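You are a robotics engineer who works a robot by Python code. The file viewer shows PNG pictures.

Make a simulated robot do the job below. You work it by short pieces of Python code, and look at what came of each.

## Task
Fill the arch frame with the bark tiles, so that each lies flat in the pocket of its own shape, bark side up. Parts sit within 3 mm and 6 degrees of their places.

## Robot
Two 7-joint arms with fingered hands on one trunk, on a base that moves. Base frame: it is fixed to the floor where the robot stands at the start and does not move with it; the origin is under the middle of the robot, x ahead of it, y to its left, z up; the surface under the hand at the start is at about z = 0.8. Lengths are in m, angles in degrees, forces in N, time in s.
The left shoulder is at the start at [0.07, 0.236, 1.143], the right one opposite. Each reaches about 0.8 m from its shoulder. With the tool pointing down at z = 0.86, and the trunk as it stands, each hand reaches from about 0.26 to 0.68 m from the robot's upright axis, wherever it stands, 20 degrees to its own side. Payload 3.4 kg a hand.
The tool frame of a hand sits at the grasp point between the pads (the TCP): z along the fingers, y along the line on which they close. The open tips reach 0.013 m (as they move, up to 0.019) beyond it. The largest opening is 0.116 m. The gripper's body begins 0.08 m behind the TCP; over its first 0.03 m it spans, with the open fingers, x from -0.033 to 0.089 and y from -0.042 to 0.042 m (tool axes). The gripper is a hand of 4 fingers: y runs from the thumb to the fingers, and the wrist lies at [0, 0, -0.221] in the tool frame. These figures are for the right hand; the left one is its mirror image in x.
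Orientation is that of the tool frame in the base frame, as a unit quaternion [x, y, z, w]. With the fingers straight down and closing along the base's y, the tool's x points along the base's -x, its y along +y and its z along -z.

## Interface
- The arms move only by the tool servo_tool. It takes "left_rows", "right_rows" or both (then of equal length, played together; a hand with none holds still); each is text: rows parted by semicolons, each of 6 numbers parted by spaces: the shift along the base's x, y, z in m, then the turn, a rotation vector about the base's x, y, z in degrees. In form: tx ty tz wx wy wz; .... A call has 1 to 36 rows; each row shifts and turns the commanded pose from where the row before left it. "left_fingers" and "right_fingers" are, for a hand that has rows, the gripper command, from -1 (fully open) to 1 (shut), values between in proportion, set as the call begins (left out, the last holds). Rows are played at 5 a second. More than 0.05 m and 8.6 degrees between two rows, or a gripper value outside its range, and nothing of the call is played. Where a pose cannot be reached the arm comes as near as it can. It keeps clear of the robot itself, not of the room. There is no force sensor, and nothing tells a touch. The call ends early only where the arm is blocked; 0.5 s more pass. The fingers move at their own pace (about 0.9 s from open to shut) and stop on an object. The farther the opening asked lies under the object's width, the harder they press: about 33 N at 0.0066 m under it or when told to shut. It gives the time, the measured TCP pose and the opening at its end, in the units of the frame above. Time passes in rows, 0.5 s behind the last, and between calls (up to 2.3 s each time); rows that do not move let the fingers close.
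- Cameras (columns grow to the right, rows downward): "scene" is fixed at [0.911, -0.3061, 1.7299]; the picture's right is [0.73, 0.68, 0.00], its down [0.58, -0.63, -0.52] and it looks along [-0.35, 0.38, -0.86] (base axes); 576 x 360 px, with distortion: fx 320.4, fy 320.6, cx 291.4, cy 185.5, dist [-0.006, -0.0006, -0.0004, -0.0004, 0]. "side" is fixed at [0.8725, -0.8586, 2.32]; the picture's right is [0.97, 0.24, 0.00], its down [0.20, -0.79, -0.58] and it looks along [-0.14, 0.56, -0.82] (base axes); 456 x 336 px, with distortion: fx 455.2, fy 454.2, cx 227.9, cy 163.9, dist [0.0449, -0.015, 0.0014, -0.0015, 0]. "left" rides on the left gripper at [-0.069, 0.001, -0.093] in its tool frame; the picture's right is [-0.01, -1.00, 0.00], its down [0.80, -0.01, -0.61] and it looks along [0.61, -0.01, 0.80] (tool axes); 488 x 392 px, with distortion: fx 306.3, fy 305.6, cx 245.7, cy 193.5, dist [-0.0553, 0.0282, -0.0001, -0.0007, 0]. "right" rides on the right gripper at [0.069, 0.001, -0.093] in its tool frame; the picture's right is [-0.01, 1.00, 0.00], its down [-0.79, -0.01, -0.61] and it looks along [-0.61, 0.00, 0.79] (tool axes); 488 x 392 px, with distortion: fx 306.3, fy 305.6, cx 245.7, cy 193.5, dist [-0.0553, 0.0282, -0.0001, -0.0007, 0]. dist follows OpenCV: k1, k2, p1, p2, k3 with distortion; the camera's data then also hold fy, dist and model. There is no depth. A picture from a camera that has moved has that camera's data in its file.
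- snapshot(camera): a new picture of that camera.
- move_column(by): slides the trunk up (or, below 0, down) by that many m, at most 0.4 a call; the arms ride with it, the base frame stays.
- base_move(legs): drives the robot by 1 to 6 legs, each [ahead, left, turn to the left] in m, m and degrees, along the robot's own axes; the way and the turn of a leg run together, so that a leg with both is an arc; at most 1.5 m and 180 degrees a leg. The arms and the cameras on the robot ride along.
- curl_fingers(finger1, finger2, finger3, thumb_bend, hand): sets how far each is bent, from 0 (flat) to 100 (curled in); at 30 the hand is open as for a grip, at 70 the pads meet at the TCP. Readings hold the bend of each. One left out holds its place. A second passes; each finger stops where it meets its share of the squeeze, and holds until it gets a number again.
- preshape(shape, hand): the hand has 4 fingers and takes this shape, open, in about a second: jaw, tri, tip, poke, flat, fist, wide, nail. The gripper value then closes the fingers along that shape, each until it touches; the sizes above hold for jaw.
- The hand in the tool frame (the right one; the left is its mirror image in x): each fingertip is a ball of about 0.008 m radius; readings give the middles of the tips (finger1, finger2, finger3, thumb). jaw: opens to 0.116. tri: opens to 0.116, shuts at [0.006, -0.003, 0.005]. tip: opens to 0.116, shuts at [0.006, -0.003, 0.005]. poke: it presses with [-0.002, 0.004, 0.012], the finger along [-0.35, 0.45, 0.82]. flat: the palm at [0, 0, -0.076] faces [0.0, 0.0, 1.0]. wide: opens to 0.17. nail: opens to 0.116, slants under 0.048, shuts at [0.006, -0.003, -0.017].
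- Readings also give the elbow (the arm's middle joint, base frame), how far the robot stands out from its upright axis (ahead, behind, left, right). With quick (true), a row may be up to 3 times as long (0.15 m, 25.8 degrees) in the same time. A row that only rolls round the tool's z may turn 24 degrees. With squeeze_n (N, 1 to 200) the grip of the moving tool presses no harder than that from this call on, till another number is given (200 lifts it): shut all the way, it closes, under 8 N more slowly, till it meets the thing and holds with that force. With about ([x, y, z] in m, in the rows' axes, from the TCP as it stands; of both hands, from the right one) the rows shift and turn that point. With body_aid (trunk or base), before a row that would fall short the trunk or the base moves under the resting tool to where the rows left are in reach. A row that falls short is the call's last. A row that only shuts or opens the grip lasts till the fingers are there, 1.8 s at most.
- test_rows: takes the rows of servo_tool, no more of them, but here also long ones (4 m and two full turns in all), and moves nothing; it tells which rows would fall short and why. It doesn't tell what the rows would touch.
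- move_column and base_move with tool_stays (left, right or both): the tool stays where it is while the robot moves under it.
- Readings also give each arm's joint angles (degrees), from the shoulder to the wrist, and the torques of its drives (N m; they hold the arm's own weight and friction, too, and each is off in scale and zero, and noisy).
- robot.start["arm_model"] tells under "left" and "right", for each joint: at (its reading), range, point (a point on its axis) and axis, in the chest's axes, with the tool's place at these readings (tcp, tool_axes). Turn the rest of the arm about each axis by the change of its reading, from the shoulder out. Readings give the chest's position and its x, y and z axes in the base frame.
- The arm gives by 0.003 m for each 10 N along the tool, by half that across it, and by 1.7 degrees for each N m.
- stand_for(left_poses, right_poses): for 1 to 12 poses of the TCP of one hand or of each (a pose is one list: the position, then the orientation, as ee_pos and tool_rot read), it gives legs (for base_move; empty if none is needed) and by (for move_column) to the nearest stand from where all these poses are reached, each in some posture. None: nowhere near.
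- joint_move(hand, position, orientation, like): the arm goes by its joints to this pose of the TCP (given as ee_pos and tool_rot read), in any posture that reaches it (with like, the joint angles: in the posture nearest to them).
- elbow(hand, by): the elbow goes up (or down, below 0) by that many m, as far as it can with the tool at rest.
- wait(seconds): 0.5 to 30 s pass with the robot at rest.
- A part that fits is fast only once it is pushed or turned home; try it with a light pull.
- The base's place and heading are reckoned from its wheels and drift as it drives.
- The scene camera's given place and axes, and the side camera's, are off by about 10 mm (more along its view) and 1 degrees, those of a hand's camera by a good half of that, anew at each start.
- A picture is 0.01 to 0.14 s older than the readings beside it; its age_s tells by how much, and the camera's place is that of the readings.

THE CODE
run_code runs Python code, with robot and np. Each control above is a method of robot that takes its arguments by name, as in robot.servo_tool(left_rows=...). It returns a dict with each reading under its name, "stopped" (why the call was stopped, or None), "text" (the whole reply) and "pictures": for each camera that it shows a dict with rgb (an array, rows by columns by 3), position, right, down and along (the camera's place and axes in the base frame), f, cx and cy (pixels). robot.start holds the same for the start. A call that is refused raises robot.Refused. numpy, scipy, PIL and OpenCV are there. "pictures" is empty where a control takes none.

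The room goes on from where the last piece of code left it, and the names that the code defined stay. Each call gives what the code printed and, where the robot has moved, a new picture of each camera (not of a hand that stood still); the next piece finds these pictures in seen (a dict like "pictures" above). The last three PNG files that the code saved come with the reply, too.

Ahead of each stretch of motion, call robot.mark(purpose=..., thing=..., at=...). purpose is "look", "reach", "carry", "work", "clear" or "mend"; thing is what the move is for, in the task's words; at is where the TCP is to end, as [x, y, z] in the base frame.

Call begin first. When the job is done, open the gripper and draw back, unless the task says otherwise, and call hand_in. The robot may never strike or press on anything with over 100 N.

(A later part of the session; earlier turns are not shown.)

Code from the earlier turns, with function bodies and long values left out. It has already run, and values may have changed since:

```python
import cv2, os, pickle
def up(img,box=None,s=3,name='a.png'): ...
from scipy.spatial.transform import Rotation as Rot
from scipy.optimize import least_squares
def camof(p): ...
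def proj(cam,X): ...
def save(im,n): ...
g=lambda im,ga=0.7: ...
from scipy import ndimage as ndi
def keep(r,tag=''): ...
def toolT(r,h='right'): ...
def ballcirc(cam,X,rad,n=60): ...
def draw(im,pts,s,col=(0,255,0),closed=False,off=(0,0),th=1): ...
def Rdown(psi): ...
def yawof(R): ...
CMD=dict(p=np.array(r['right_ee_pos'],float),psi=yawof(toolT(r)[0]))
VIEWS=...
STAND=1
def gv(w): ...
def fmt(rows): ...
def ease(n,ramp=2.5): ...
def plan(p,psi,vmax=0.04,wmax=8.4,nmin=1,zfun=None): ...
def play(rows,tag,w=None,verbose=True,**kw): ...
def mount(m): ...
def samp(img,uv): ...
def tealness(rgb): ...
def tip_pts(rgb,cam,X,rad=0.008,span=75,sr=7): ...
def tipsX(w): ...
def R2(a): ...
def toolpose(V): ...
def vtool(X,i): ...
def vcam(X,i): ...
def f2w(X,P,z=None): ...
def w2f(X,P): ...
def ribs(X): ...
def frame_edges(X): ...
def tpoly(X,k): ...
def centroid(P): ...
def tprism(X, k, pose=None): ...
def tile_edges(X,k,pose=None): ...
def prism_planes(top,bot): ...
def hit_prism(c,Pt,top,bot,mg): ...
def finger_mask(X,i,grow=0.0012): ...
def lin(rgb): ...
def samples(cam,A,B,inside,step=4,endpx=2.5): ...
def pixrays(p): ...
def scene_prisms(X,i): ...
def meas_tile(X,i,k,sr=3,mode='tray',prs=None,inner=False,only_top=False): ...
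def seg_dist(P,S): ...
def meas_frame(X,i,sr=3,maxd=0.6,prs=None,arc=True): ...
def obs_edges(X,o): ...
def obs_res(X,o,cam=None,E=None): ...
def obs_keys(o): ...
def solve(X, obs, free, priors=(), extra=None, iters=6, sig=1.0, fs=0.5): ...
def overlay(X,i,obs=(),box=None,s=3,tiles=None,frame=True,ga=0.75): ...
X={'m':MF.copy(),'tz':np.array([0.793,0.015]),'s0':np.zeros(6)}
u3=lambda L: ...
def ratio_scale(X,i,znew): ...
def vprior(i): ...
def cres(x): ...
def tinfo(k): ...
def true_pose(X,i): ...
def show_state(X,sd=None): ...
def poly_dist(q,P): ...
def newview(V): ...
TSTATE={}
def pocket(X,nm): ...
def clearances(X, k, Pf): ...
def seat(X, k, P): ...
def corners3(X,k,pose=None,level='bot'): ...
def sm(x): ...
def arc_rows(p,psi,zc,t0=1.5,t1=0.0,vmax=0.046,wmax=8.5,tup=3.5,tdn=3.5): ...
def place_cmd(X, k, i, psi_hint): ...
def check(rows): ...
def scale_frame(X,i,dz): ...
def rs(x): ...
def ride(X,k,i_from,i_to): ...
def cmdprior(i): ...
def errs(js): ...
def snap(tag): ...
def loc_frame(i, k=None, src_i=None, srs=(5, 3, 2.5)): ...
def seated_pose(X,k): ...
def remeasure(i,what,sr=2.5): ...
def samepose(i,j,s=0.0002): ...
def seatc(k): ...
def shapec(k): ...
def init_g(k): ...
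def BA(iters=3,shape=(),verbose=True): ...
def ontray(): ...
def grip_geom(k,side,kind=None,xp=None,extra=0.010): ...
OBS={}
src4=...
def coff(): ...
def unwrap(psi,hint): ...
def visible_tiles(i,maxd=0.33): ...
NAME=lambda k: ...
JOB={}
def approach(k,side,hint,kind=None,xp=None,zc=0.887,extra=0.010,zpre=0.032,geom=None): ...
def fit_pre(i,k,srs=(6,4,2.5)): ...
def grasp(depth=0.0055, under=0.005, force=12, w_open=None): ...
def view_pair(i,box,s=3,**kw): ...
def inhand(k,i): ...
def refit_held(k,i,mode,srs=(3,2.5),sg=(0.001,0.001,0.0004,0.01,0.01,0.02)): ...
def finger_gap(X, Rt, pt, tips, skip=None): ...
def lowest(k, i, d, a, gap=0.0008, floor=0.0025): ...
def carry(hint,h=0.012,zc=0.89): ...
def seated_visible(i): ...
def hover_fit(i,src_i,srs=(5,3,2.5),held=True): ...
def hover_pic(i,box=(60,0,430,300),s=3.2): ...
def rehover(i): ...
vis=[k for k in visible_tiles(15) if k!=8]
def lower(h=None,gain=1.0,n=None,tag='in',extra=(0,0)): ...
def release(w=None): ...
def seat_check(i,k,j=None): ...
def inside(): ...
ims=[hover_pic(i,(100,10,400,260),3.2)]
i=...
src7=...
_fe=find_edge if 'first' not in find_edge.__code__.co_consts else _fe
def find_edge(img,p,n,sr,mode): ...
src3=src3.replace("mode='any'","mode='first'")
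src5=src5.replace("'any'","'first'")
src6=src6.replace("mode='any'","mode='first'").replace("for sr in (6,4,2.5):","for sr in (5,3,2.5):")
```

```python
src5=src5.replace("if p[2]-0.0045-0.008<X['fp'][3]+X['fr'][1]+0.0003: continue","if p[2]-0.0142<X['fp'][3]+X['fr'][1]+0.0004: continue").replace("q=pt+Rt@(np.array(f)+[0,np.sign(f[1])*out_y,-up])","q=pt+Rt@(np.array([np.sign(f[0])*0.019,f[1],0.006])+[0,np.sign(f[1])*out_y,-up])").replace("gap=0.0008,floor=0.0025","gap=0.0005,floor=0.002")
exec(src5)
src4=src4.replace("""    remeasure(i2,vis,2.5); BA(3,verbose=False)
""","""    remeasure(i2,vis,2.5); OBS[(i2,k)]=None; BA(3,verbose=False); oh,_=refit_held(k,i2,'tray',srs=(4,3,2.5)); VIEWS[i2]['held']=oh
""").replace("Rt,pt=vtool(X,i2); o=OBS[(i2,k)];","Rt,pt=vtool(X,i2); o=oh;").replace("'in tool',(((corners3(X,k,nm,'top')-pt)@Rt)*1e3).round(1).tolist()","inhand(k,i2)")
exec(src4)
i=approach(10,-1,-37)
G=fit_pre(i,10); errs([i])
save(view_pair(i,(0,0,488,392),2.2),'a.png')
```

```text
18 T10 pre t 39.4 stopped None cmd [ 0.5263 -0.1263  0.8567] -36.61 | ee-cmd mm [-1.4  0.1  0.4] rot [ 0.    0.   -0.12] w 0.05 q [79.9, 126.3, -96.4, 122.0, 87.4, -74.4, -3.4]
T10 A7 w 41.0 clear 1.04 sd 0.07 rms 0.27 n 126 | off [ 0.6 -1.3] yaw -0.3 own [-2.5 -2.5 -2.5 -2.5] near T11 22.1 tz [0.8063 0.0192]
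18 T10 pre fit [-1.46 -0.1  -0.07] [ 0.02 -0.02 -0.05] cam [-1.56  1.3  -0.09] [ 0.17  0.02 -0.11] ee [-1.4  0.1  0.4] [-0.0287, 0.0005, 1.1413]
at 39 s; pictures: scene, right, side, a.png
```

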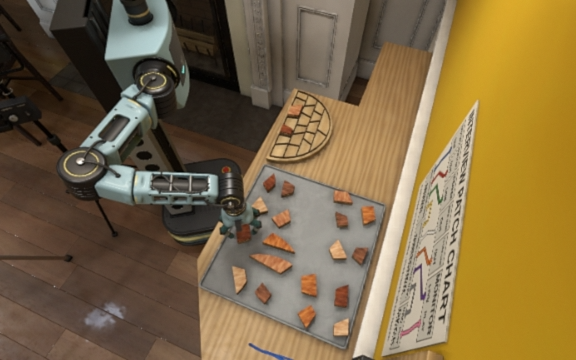

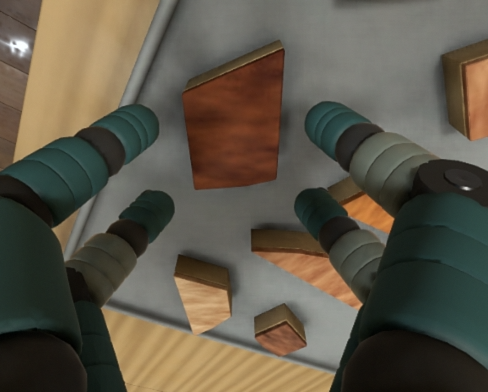

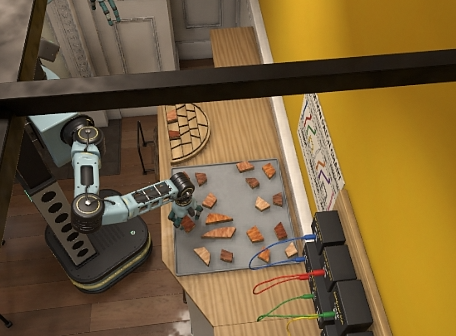

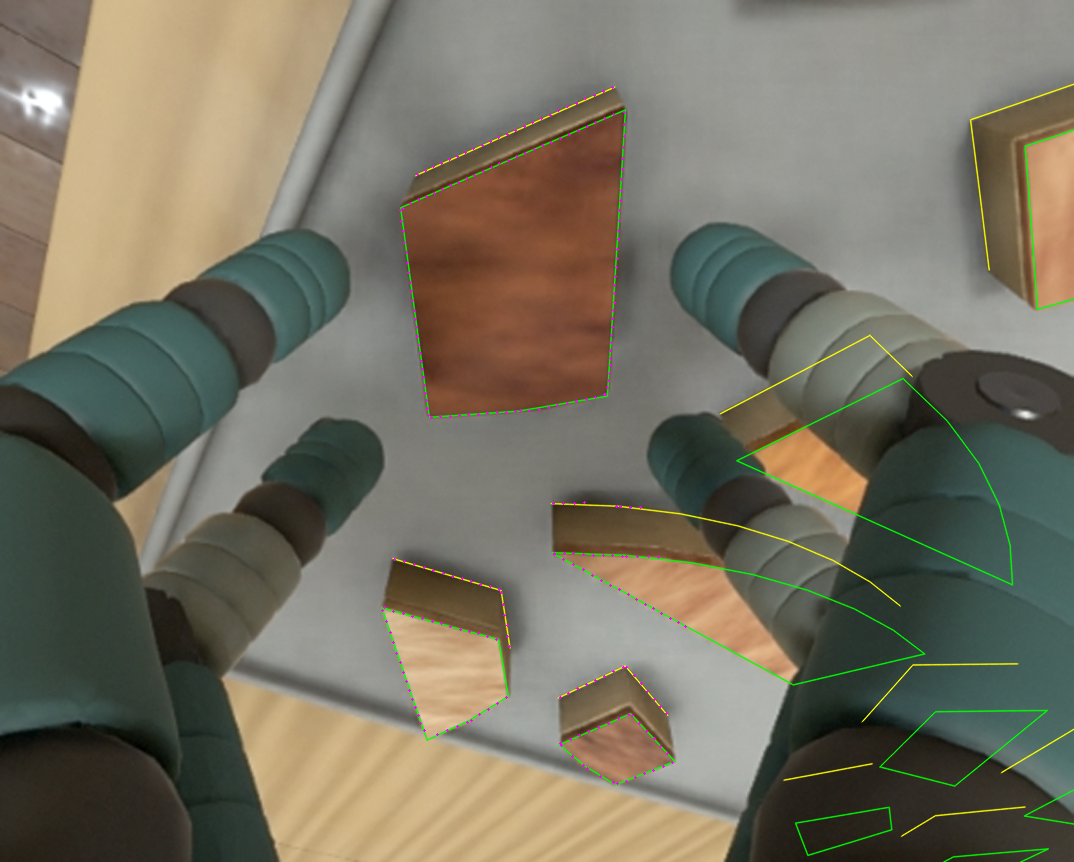

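```python
i2=grasp(depth=0.0015,under=0.006)
errs([JOB['down'],i2])
ims=[hover_pic(i2,(100,20,400,300),3)]
i=carry(-65.5)
ims.append(hover_pic(i,(100,20,400,300),3))
save(np.hstack(ims),'a.png')
```

```text
19 T10 down t 40.7 stopped None cmd [ 0.5269 -0.1275  0.8281] -36.91 | ee-cmd mm [-0.8 -0.4  0.3] rot [0.   0.   0.19] w 0.05 q [78.6, 124.4, -100.8, 120.2, 85.3, -69.2, -3.1]
20 T10 close t 41.8 stopped None cmd [ 0.5269 -0.1275  0.8281] -36.91 | ee-cmd mm [-0.8 -0.4  0.2] rot [0.   0.   0.19] w 0.038 q [78.6, 124.5, -100.9, 120.2, 85.3, -69.2, -3.1]
shift mm [-0.43 -0.44] deg -0.53 rms 0.21 clear 1.06 sd 0.05 mid [3.72 0.1  2.7 ] tilt x 0.58 y -0.16 yaw 0.75 tips [[0.0183, 0.0255, 0.0045], [-0.018, 0.0261, 0.0038], [-0.0191, -0.0273, 0.0041], [0.0188, -0.0254, 0.0039]]
19 T10 down fit [-1.2  -0.81  0.99] [-0.01  0.01  0.14] cam [-1.38 -0.25  1.67] [0.07 0.03 0.15] ee [-0.8 -0.4  0.3] [-0.0286, 0.0006, 1.1413]
20 T10 close fit [-1.25 -0.78  0.95] [-0.01  0.02  0.12] cam [-1.45 -0.25  1.58] [0.07 0.01 0.14] ee [-0.8 -0.4  0.2] [-0.0286, 0.0005, 1.1413]
21 T10 hover t 45.2 stopped None cmd [0.394  0.1711 0.8577] -64.55 | ee-cmd mm [-2.5 -0.3  2.5] rot [0.   0.   0.22] w 0.0382 q [79.4, 68.5, -90.5, 124.7, 80.8, -83.6, 85.3]
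  frame n 283 med 0.09 sd [0.06 0.06 0.09] | held was mid [3.72 0.1  2.7 ] tilt x 0.58 y -0.16 yaw 0.75 now mid [4.44 0.21 1.26] tilt x 2.23 y -0.77 yaw 0.64 med 0.31
  to go [  0.9   -1.18 -14.03] deg -0.28 lowest 2.0 clear now [[0.6, 0.9], [2.5, 2.6], [1.3, 1.6], [-0.6, -0.3]] min -0.57
21 T10 hover fit [-1.58 -0.83  1.37] [-0.01  0.01  0.17] cam [-0.78 -0.78  1.37] [ 0.08 -0.03  0.19] ee [-2.5 -0.3  2.5] [-0.0296, 0.0022, 1.1434]
at 45 s; pictures: scene, right, side, a.png
```

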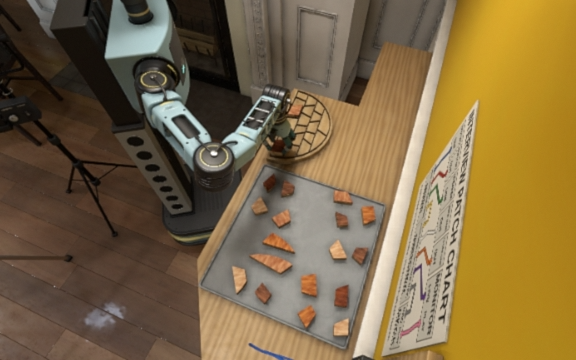

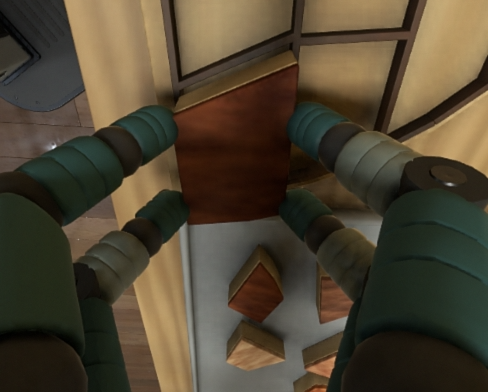

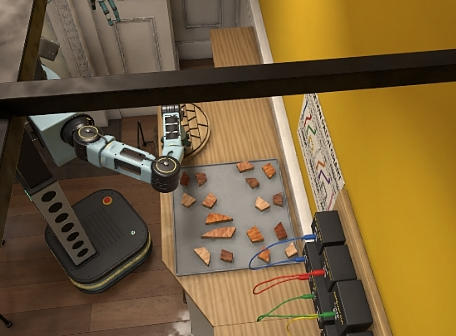

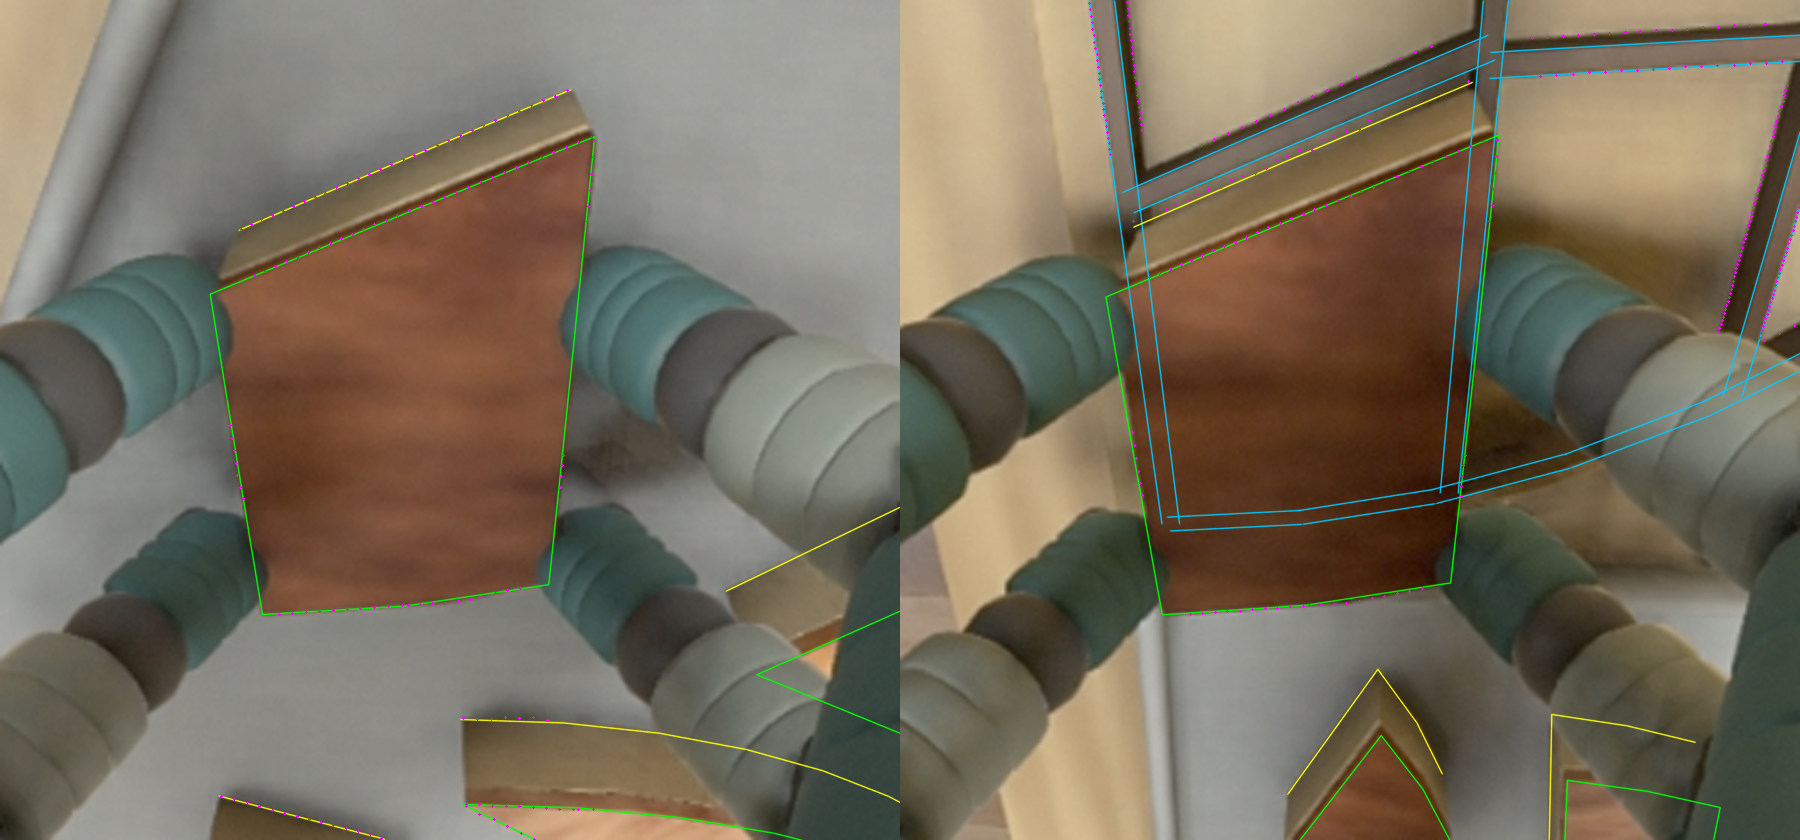

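```python
src8=r'''
def track_held(k,i,j,verbose=True):
    # did the tile move in the hand between view j (just gripped) and view i? photometric fit on its top and near sides
    nmj=VIEWS[j]['tiles'][k]; Rt,pt=vtool(X,j); top,bot=tprism(X,k,nmj); cam=mount(X['m']); top=(top-pt)@Rt; bot=(bot-pt)@Rt; n=len(top); N,_=prism_planes(top,bot)
    c=top.mean(0); ex=top[1]-top[0]; ex/=np.linalg.norm(ex); ey=np.cross(N[-2],ex); T2=np.c_[(top-c)@ex,(top-c)@ey]
    gx,gy=np.meshgrid(np.arange(-0.08,0.08,0.0005),np.arange(-0.08,0.08,0.0005)); q=np.c_[gx.ravel(),gy.ravel()]; P=c+q[:,:1]*ex+q[:,1:]*ey
    Nn,dd=prism_planes(top,bot); P=[P[((P@Nn[:-2].T-dd[:-2])<0).all(1)]]
    for e in range(n):
        if N[e]@(cam['c']-top[e])/np.linalg.norm(cam['c']-top[e])>0.05:
            L=np.linalg.norm(top[(e+1)%n]-top[e]); s,t=np.meshgrid(np.arange(0,1,0.0005/L),np.arange(0,1,0.04))
            P.append(top[e]+s.reshape(-1,1)*(top[(e+1)%n]-top[e])+t.reshape(-1,1)*(bot[e]-top[e]))
    P=np.vstack(P); M=np.zeros((392,488),np.uint8); cv2.fillConvexPoly(M,cv2.convexHull(np.round(proj(cam,np.vstack([top,bot]))).astype(np.int32)),1)
    M=cv2.erode(M,np.ones((5,5),np.uint8))>0; M&=~finger_mask(X,i)&~finger_mask(X,j)
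    def feat(v):
        f=np.log(VIEWS[v]['cam']['rgb'].astype(float).mean(2)+8); m=M.astype(float); G=lambda a,s:ndi.gaussian_filter(a*m,s)/(ndi.gaussian_filter(m,s)+1e-4)
        return G(f,0.9)-G(f,3.5)
    Fa,Fb=feat(j),feat(i); u=proj(cam,P); ui=np.clip(np.round(u).astype(int),0,[487,391]); ok=(cv2.erode(M.astype(np.uint8),np.ones((3,3),np.uint8))>0)[ui[:,1],ui[:,0]]&(u[:,1]>3); P=P[ok]; a=samp(Fa,u[ok])
    c0=np.array([0.019 if JOB['kind']==2 else 0,0,0.004]); mv=lambda x,Q:(Q-c0)@Rot.from_rotvec(x[3:6]).as_matrix().T+c0+x[:3]
    sg=np.array([.001,.001,.0004,.005,.01,.02])
    f=lambda x:np.r_[(samp(Fb,proj(cam,mv(x,P)))-x[6]*a)/0.012/3,x[:6]/sg]
    s=least_squares(f,np.r_[np.zeros(6),1.0],x_scale=np.r_[sg,1],diff_step=None,loss='soft_l1',jac=lambda x:np.array([(f(x+h)-f(x-h))/(2*h.sum()) for h in np.diag(np.r_[sg*0.05,0.01])]).T)
    x=s.x; b=samp(Fb,proj(cam,mv(x,P))); db=mv(x,bot)-bot
    if verbose: print('  slip: underside moved',(db.mean(0)*1e3).round(2),'rot',np.degrees(x[3:6]).round(2),'ncc %.2f -> %.2f'%(np.corrcoef(a,samp(Fb,proj(cam,P)))[0,1],np.corrcoef(a,b)[0,1]))
    # write the pose for view i
    Ri,pi=vtool(X,i); d=ride(X,k,j,i); cw=np.r_[centroid(tpoly(X,k)),X['tz'][0]+X['tz'][1]/2]
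    ct=mv(x,((cw+d[:3]-pi)@Ri)[None])[0]; Rw=Ri@Rot.from_rotvec(x[3:6]).as_matrix()@Ri.T@Rot.from_rotvec(d[3:]).as_matrix()
    X[VIEWS[i]['tiles'][k]]=np.r_[pi+Ri@ct-cw,Rot.from_matrix(Rw).as_rotvec()]
    return x
'''
exec(src8)
x=track_held(10,21,20); print(inhand(10,21))
d,a,cl,cl0=place_cmd(X,10,21,-65.5); print(d*1e3,a,(cl0*1e3).round(1))
JOB['kind']=2; track_held(8,15,14); track_held(8,16,14); JOB['kind']=4; track_held(3,7,5)
save(np.hstack([up(g(VIEWS[j]['cam']['rgb'],0.6),(150,35,320,235),5.5,'t.png') for j in (20,21)]),'a.png'); os.remove('t.png')
```

```text
slip: underside moved [-0.09  0.16  0.08] rot [ 0.24 -0.08  0.01] ncc 0.94 -> 0.98
mid [3.65 0.35 2.79] tilt x 0.50 y -0.40 yaw 0.76
[  0.09068206  -0.05185598 -12.48925065] -0.15877556566508524 [[0.9 1.1]
 [1.2 1.1]
 [1.1 1.2]
 [0.9 1. ]]
  slip: underside moved [0.37 0.35 0.69] rot [-0.11  1.48  0.37] ncc 0.87 -> 0.96
  slip: underside moved [-0.57  0.13  1.  ] rot [ 0.4  -0.77  0.19] ncc 0.86 -> 0.93
  slip: underside moved [-0.01  0.18  0.01] rot [-0.81  0.03 -0.44] ncc 0.84 -> 0.84
at 45 s; pictures: a.png
```

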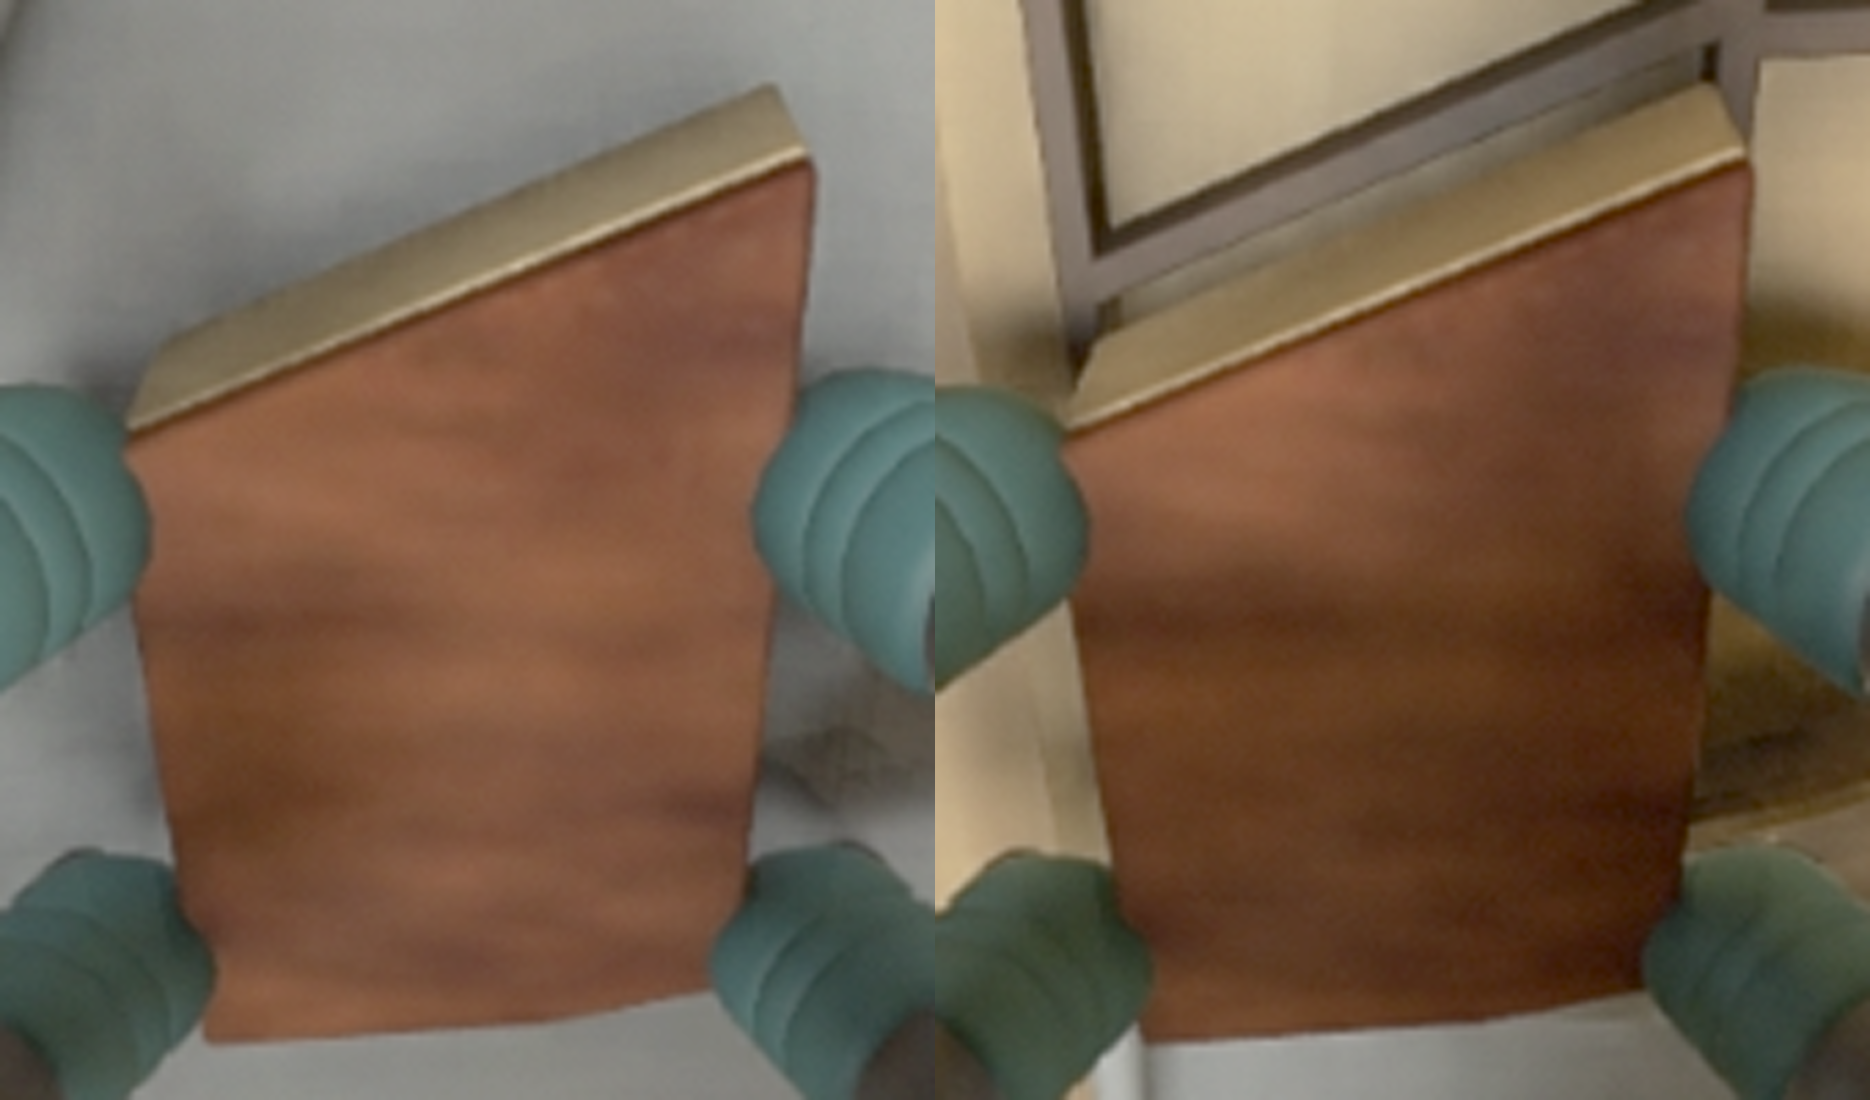

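```python
src5=src5.replace("o=meas_tile(X,i,k,sr=sr,mode=mode)","o=meas_tile(X,i,k,sr=sr,mode=mode,only_top=(mode!='tray'))").replace("oh,sh=refit_held(k,i,'first',srs=(5,3,2.5))","oh,sh=refit_held(k,i,'first',srs=(3,2.5),sg=(0.0005,0.0005,0.00015,0.003,0.003,0.01))")
src5=src5.replace("mu=X[nm].copy()\n    for sr in srs:","mu=X[nm].copy()\n    for sr in srs:").replace("X[nm]=ride(X,k,src_i,i)","X[nm]=ride(X,k,JOB['close'],i)")
exec(src5)
def rehover(i):
    k=JOB['k']; nm=VIEWS[i]['tiles'][k]; X[nm]=ride(X,k,JOB['close'],i); oh,_=refit_held(k,i,'first',srs=(3,2.5),sg=(0.0005,0.0005,0.00015,0.003,0.003,0.01)); VIEWS[i]['held']=oh
    d,a,cl,cl0=place_cmd(X,k,i,JOB['hint']); JOB.update(d=d,a=a,low=lowest(k,i,d,a))
    print('  ',inhand(k,i),'med %.2f'%np.median(np.abs(obs_res(X,oh))),'to go',(d*1e3).round(2),'deg %.2f'%a,'lowest %.1f'%(JOB['low']*1e3),'clear now',(cl0*1e3).round(1).tolist(),'min %.2f'%(cl0.min()*1e3))
rehover(21)
assert np.linalg.norm(JOB['d'][:2])<0.0005
i=lower()
ims=[hover_pic(i,(130,20,350,260),3.5)]
if inside():
    i=release(); ims.append(hover_pic(i,(130,20,350,260),3.5))
save(np.hstack(ims),'a.png')
```

```text
mid [3.74 0.26 2.59] tilt x 0.54 y -0.18 yaw 0.96 med 0.17 to go [  0.15  -0.14 -12.68] deg 0.04 lowest 2.0 clear now [[0.9, 1.0], [1.4, 1.2], [1.2, 1.1], [0.9, 0.9]] min 0.87
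22 T10 in t 46.3 stopped None cmd [0.3941 0.1709 0.847 ] -64.51 | ee-cmd mm [-2.2 -1.8  1.8] rot [0.06 0.1  0.18] w 0.0382 q [78.2, 68.3, -91.2, 124.3, 79.4, -82.3, 85.3]
  frame n 300 med 0.09 sd [0.05 0.05 0.08] | held was mid [3.72 0.1  2.7 ] tilt x 0.58 y -0.16 yaw 0.75 now mid [3.75 0.29 2.55] tilt x 0.49 y -0.19 yaw 0.92 med 0.13
  to go [ 0.33  0.37 -2.34] deg -0.01 lowest 2.0 clear now [[0.5, 0.7], [0.9, 0.9], [1.5, 1.5], [1.1, 1.1]] min 0.54
22 T10 in fit [-1.93 -1.21  1.67] [-0.01  0.03  0.15] cam [-2.09 -2.59  1.16] [ 0.05 -0.    0.13] ee [-2.2 -1.8  1.8] [-0.0296, 0.0022, 1.1434]
  underside over floor [2.6 2.2 2.  2.6]
23 T10 open t 47.3 stopped None cmd [0.3941 0.1709 0.847 ] -64.51 | ee-cmd mm [-2.2 -1.8  1.9] rot [0.06 0.1  0.18] w 0.051 q [78.2, 68.3, -91.2, 124.3, 79.4, -82.3, 85.3]
  seated? corner heights [0.8 0.6 0.6 0.9] sd z 0.17 shift [-0.5 -0.3] med 0.12 n [27 11 12 37 34] clear [[0.4, 0.5], [1.2, 1.2], [1.7, 1.6], [0.8, 0.8]]
  as flat: med 0.31 clear [[0.5, 0.4], [0.8, 0.8], [1.7, 1.6], [1.2, 1.2]]
at 47 s; pictures: scene, right, side, a.png
```

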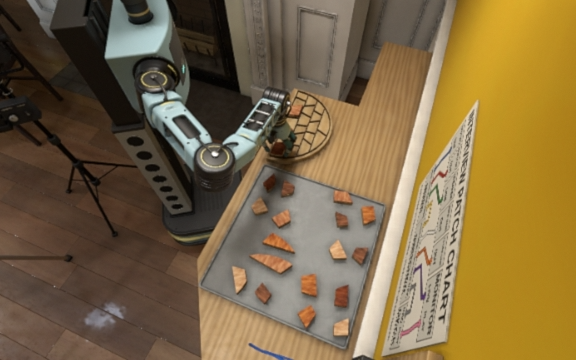

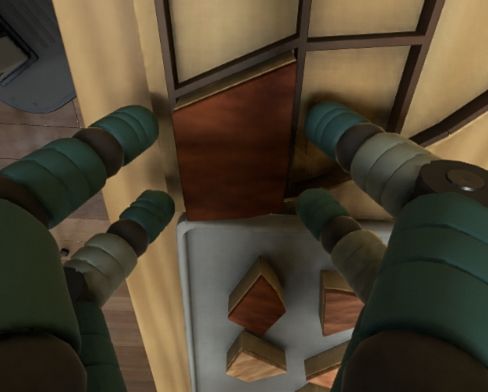

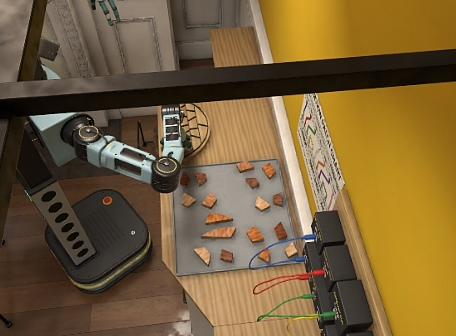

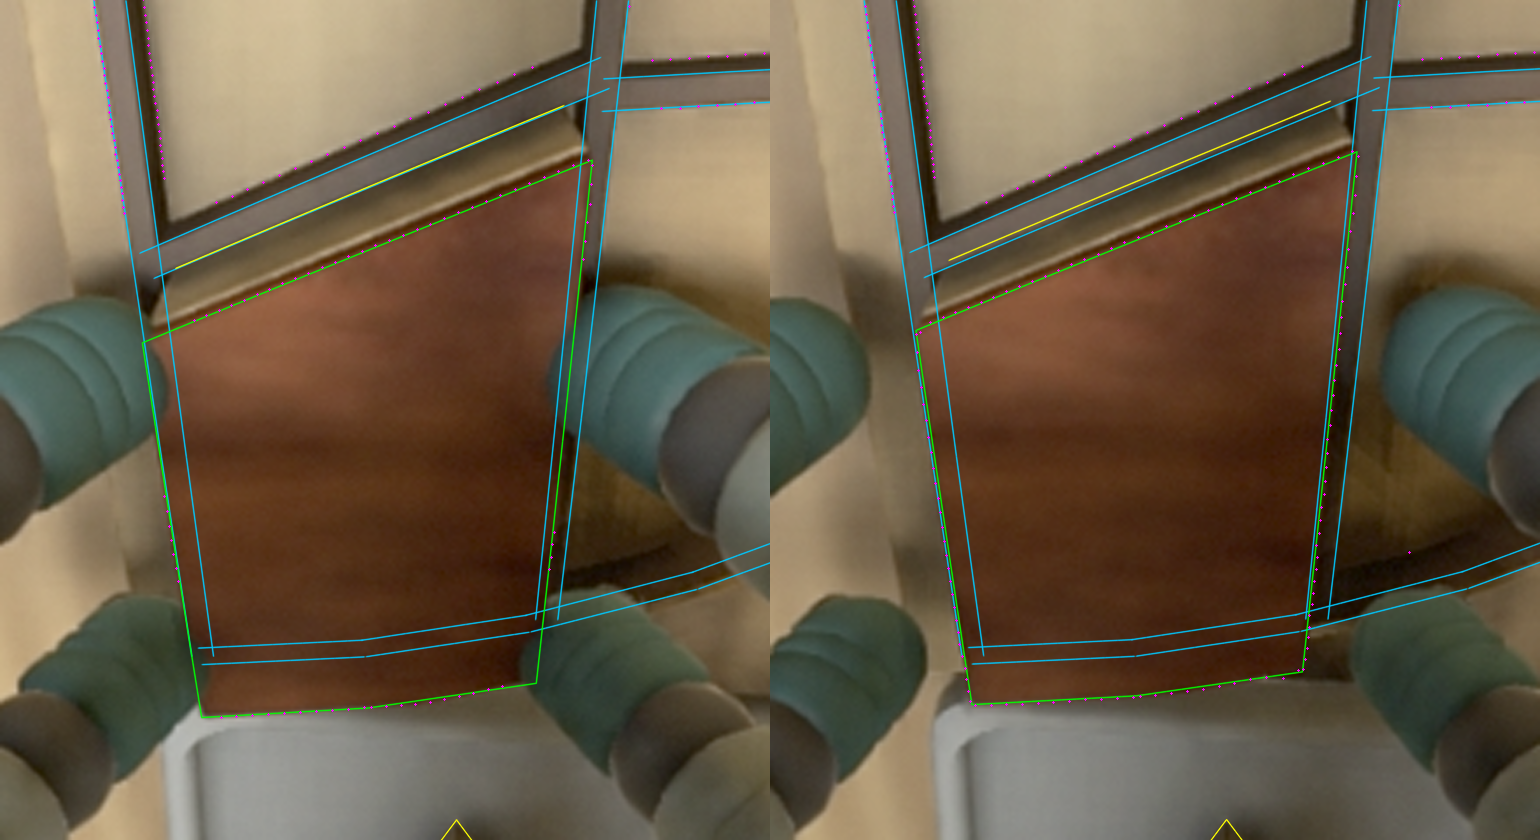

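```python
src3=src3.replace("own=poly_dist(tips(w-0.005),tpoly(X,k))-0.008","own=np.min([poly_dist(tips(w-u),tpoly(X,k)) for u in ((0.005,) if kind==4 else (0.005,0.012,0.02))],0)-0.008")
src3=src3.replace("def BA(iters=3,shape=(),verbose=True):","def BA(iters=3,shape=None,verbose=True):\n    if shape is None: shape=sorted(set(TSTATE)|{JOB['k']})")
exec(src3)
i=approach(6,1,-20)
G=fit_pre(i,6); errs([i]); show_state(X); print(X['cl'])
save(view_pair(i,(0,0,488,392),2.2),'a.png')
```

```text
24 T6 pre t 49.8 stopped None cmd [ 0.5154 -0.0382  0.8567] -19.88 | ee-cmd mm [-0.8 -0.1  0.8] rot [-0.11  0.02  0.3 ] w 0.0512 q [78.8, 112.5, -94.2, 124.6, 85.2, -75.6, -3.5]
T6 A2 w 41.3 clear 0.85 sd 0.02 rms 0.14 n 128 | off [0.5 0.2] yaw -0.2 own [-10.   11.8   3.9 -10. ] near T7 8.9 tz [0.8062 0.0193]
24 T6 pre fit [-1.48 -1.1   0.61] [0.01 0.01 0.18] cam [-1.29 -1.92  0.88] [0.1  0.04 0.23] ee [-0.8 -0.1  0.8] [-0.0292, 0.0005, 1.1438]
m [-3.94  4.25 -0.3 ] [ 0.48 -0.2  -0.34] tz [0.8062 0.0193] tb [-7.e-05] fp [0.3134 0.2882 0.4295 0.8244] fr [0.0029 0.0071] fg [ 0.1695 -0.0002  0.0459  0.0878  0.1257]
[0.00088252]
at 50 s; pictures: scene, right, side, a.png
```

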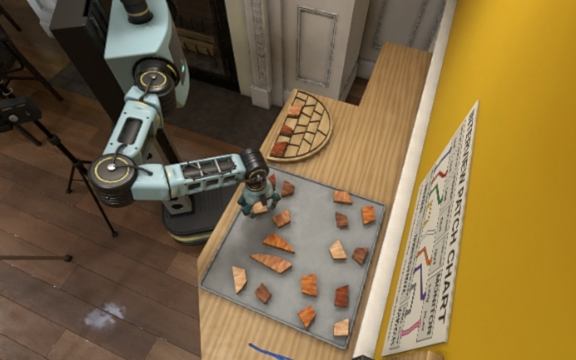

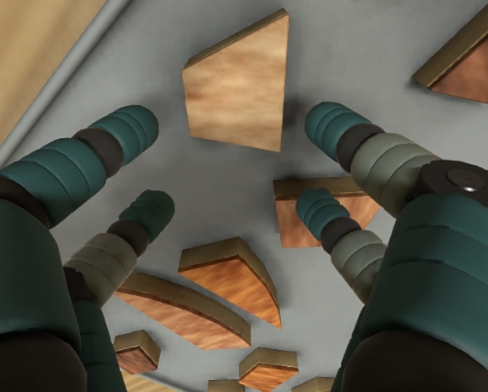

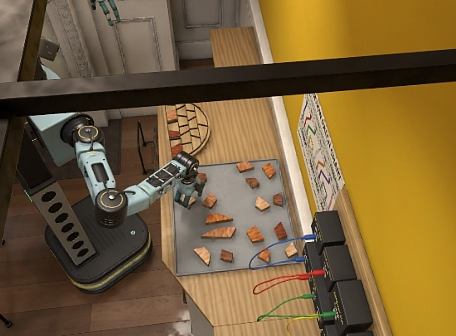

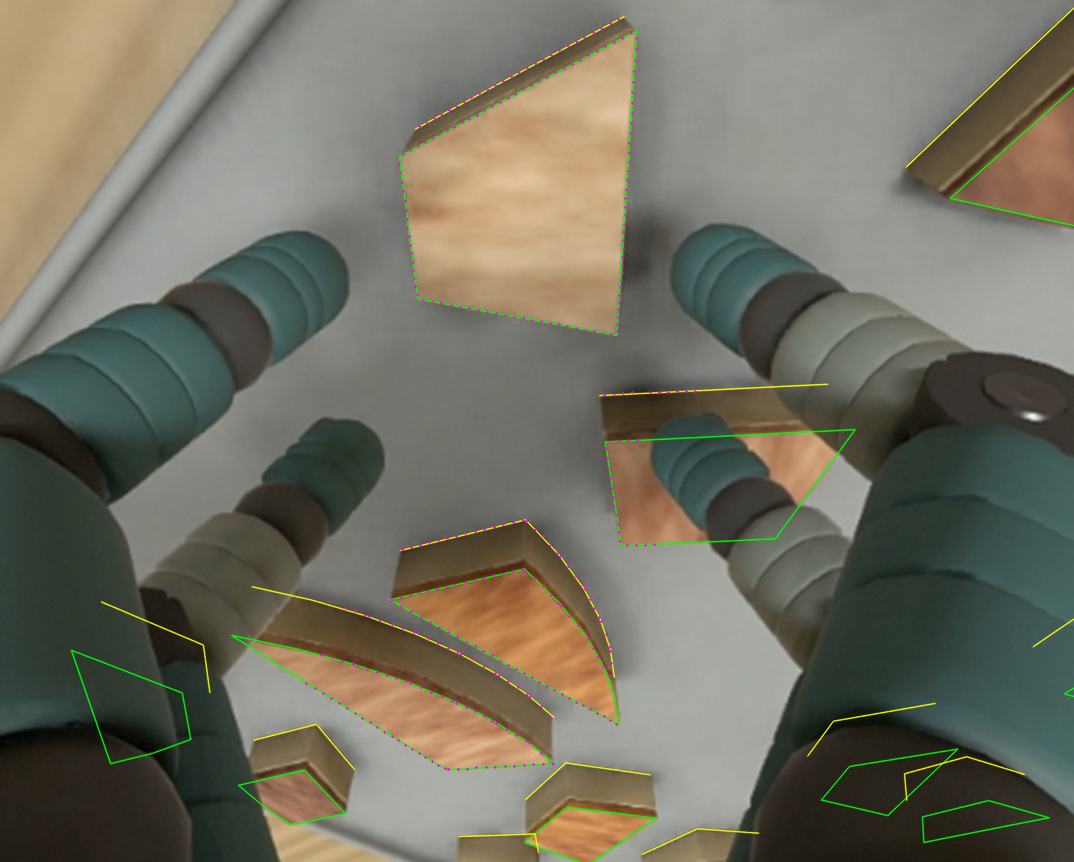

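```python
src4=src4.replace("""    i2=newview(play(np.zeros((1,6)),'T%d close'%k,w=G['w']-under,squeeze_n=force))
""","""    if G['kind']==4: i2=newview(play(np.zeros((1,6)),'T%d close'%k,w=G['w']-under,squeeze_n=force))
    else: i2=newview(curl(G['w']-under-0.001,'T%d close'%k,G['kind']))
""")
def curl(w,tag,kind=2):
    b=float(70-w/0.116*40); kw=dict(finger1=b,thumb_bend=b) if kind==2 else dict(finger2=b,finger3=b)
    r=keep(robot.curl_fingers(hand='right',**kw),tag); pic=robot.snapshot(camera='right')['pictures']['right']
    V=dict(tag=tag,stand=STAND,cam=camof(pic),r=r,cmd=(CMD['p'].copy(),CMD['psi'])); VIEWS.append(V)
    print(len(VIEWS)-1,tag,'t',r['t'],'stopped',r['stopped'],'w',r['right_grip_width'],'bend',r['right_bend'],r['right_shape']); return V
exec(src4)
i2=grasp(depth=0.002,under=0.006)
errs([JOB['down'],i2]); print(VIEWS[i2]['r']['text'][:300])
save(hover_pic(i2,(100,10,400,290),3.5),'a.png')
```

```text
Traceback (most recent call last):
  File "code48", line 12, in <module>
    i2=grasp(depth=0.002,under=0.006)
KeyError: 'k'
at 50 s; pictures: none, as the robot has not moved
```

```python
src4=src4.replace("JOB={}\n","")
JOB.update(k=6,side=1,kind=2,xp=None,extra=0.010,geom=grip_geom,pre=24)
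i2=grasp(depth=0.002,under=0.006)
errs([JOB['down'],i2]); print(VIEWS[i2]['r']['text'][:100])
save(hover_pic(i2,(100,10,400,290),3.5),'a.png')
```

```text
25 T6 down t 51.0 stopped None cmd [ 0.5158 -0.0379  0.8269] -20.09 | ee-cmd mm [-0.4 -1.3  1. ] rot [-0.23  0.04 -0.19] w 0.0512 q [76.3, 110.0, -97.7, 122.5, 82.6, -70.3, -2.0]
26 T6 close t 52.3 stopped None w 0.0386 bend [56.0, 53.0, 53.0, 57.0] fingers
shift mm [0.54 1.67] deg 0.07 rms 0.12 clear 0.86 sd 0.02 mid [19.42  1.46  1.3 ] tilt x 0.12 y -0.65 yaw -0.38 tips [[0.0186, 0.0282, 0.0052], [-0.0191, 0.0333, 0.004], [-0.0185, -0.0327, 0.0038], [0.0185, -0.0255, 0.0042]]
25 T6 down fit [-0.93 -1.31  0.45] [-0.08  0.   -0.09] cam [-1.74 -2.17  0.4 ] [-0.09 -0.01 -0.17] ee [-0.4 -1.3  1. ] [-0.0292, 0.0004, 1.1438]
26 T6 close fit [-1.   -1.16  0.32] [-0.07  0.02 -0.06] cam [-1.76 -2.03  0.28] [-0.08  0.01 -0.15] ee [-0.3 -1.1  0.9] [-0.0291, 0.0005, 1.1438]
t: 52.3
left_ee_pos: [-0.0202, 0.5814, 1.1296]
left_tool_rot: [-0.456, 0.89, 0.001, -0.002]
left_gri
at 52 s; pictures: scene, right, side, a.png
```

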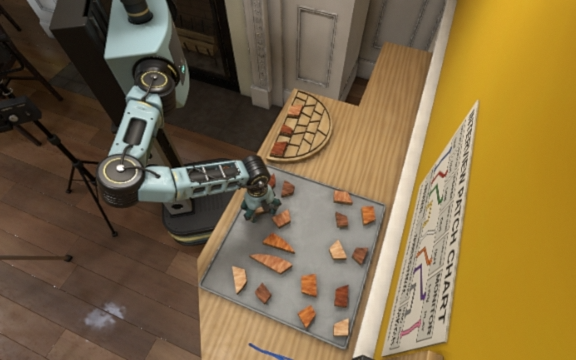

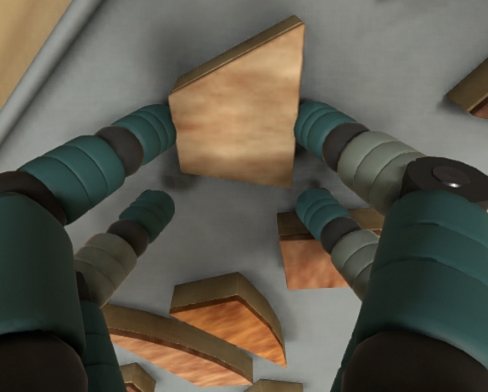

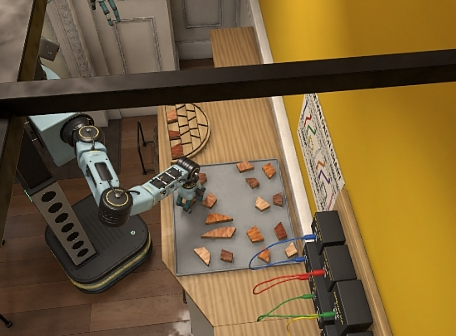

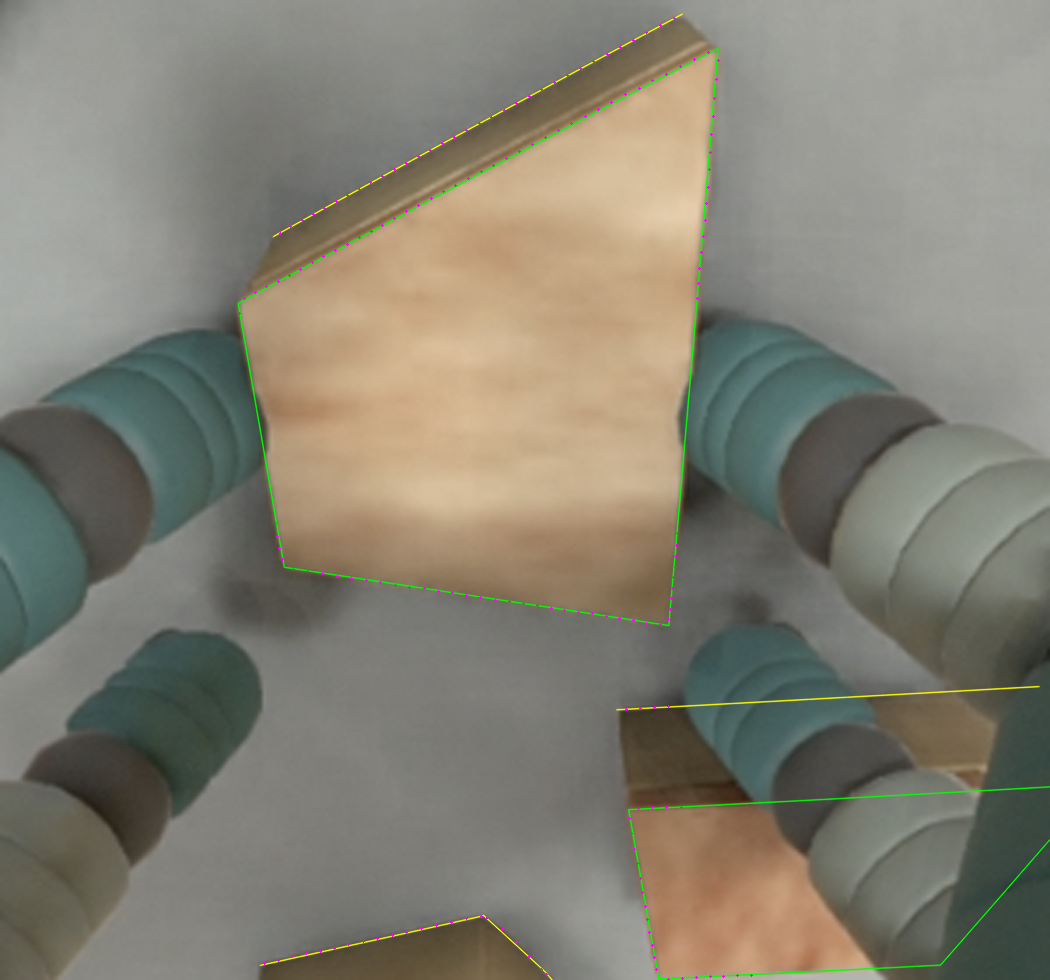

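```python
i=carry(114.5)
print(VIEWS[i]['r']['right_fingertips'])
save(hover_pic(i,(40,0,440,330),3),'a.png')
```

```text
27 T6 hover t 57.9 stopped None cmd [0.2846 0.4131 0.8563] 114.18 | ee-cmd mm [-0.4 -0.3  0.3] rot [0.06 0.1  0.06] w 0.0385 q [82.2, 11.8, -90.3, 71.9, 83.1, -85.5, -89.6]
  frame n 223 med 0.15 sd [0.05 0.07 0.11] | held was mid [19.42  1.46  1.3 ] tilt x 0.12 y -0.65 yaw -0.38 now mid [19.14  1.24  1.3 ] tilt x 0.12 y -0.65 yaw -0.55 med 0.18
  to go [  0.22  -0.87 -11.48] deg -0.37 lowest 2.0 clear now [[1.0, 1.3], [1.3, 1.6], [0.5, 0.7], [-0.2, 0.1]] min -0.17
27 T6 hover fit [-1.48 -0.36  0.32] [0.07 0.13 0.2 ] cam [ 0.02 -1.01  0.27] [0.09 0.04 0.2 ] ee [-0.4 -0.3  0.3] [-0.0293, 0.0034, 1.142]
[[0.0186, 0.0282, 0.0052], [-0.0191, 0.0333, 0.004], [-0.0185, -0.0327, 0.0038], [0.0185, -0.0255, 0.0042]]
at 58 s; pictures: scene, right, side, a.png
```

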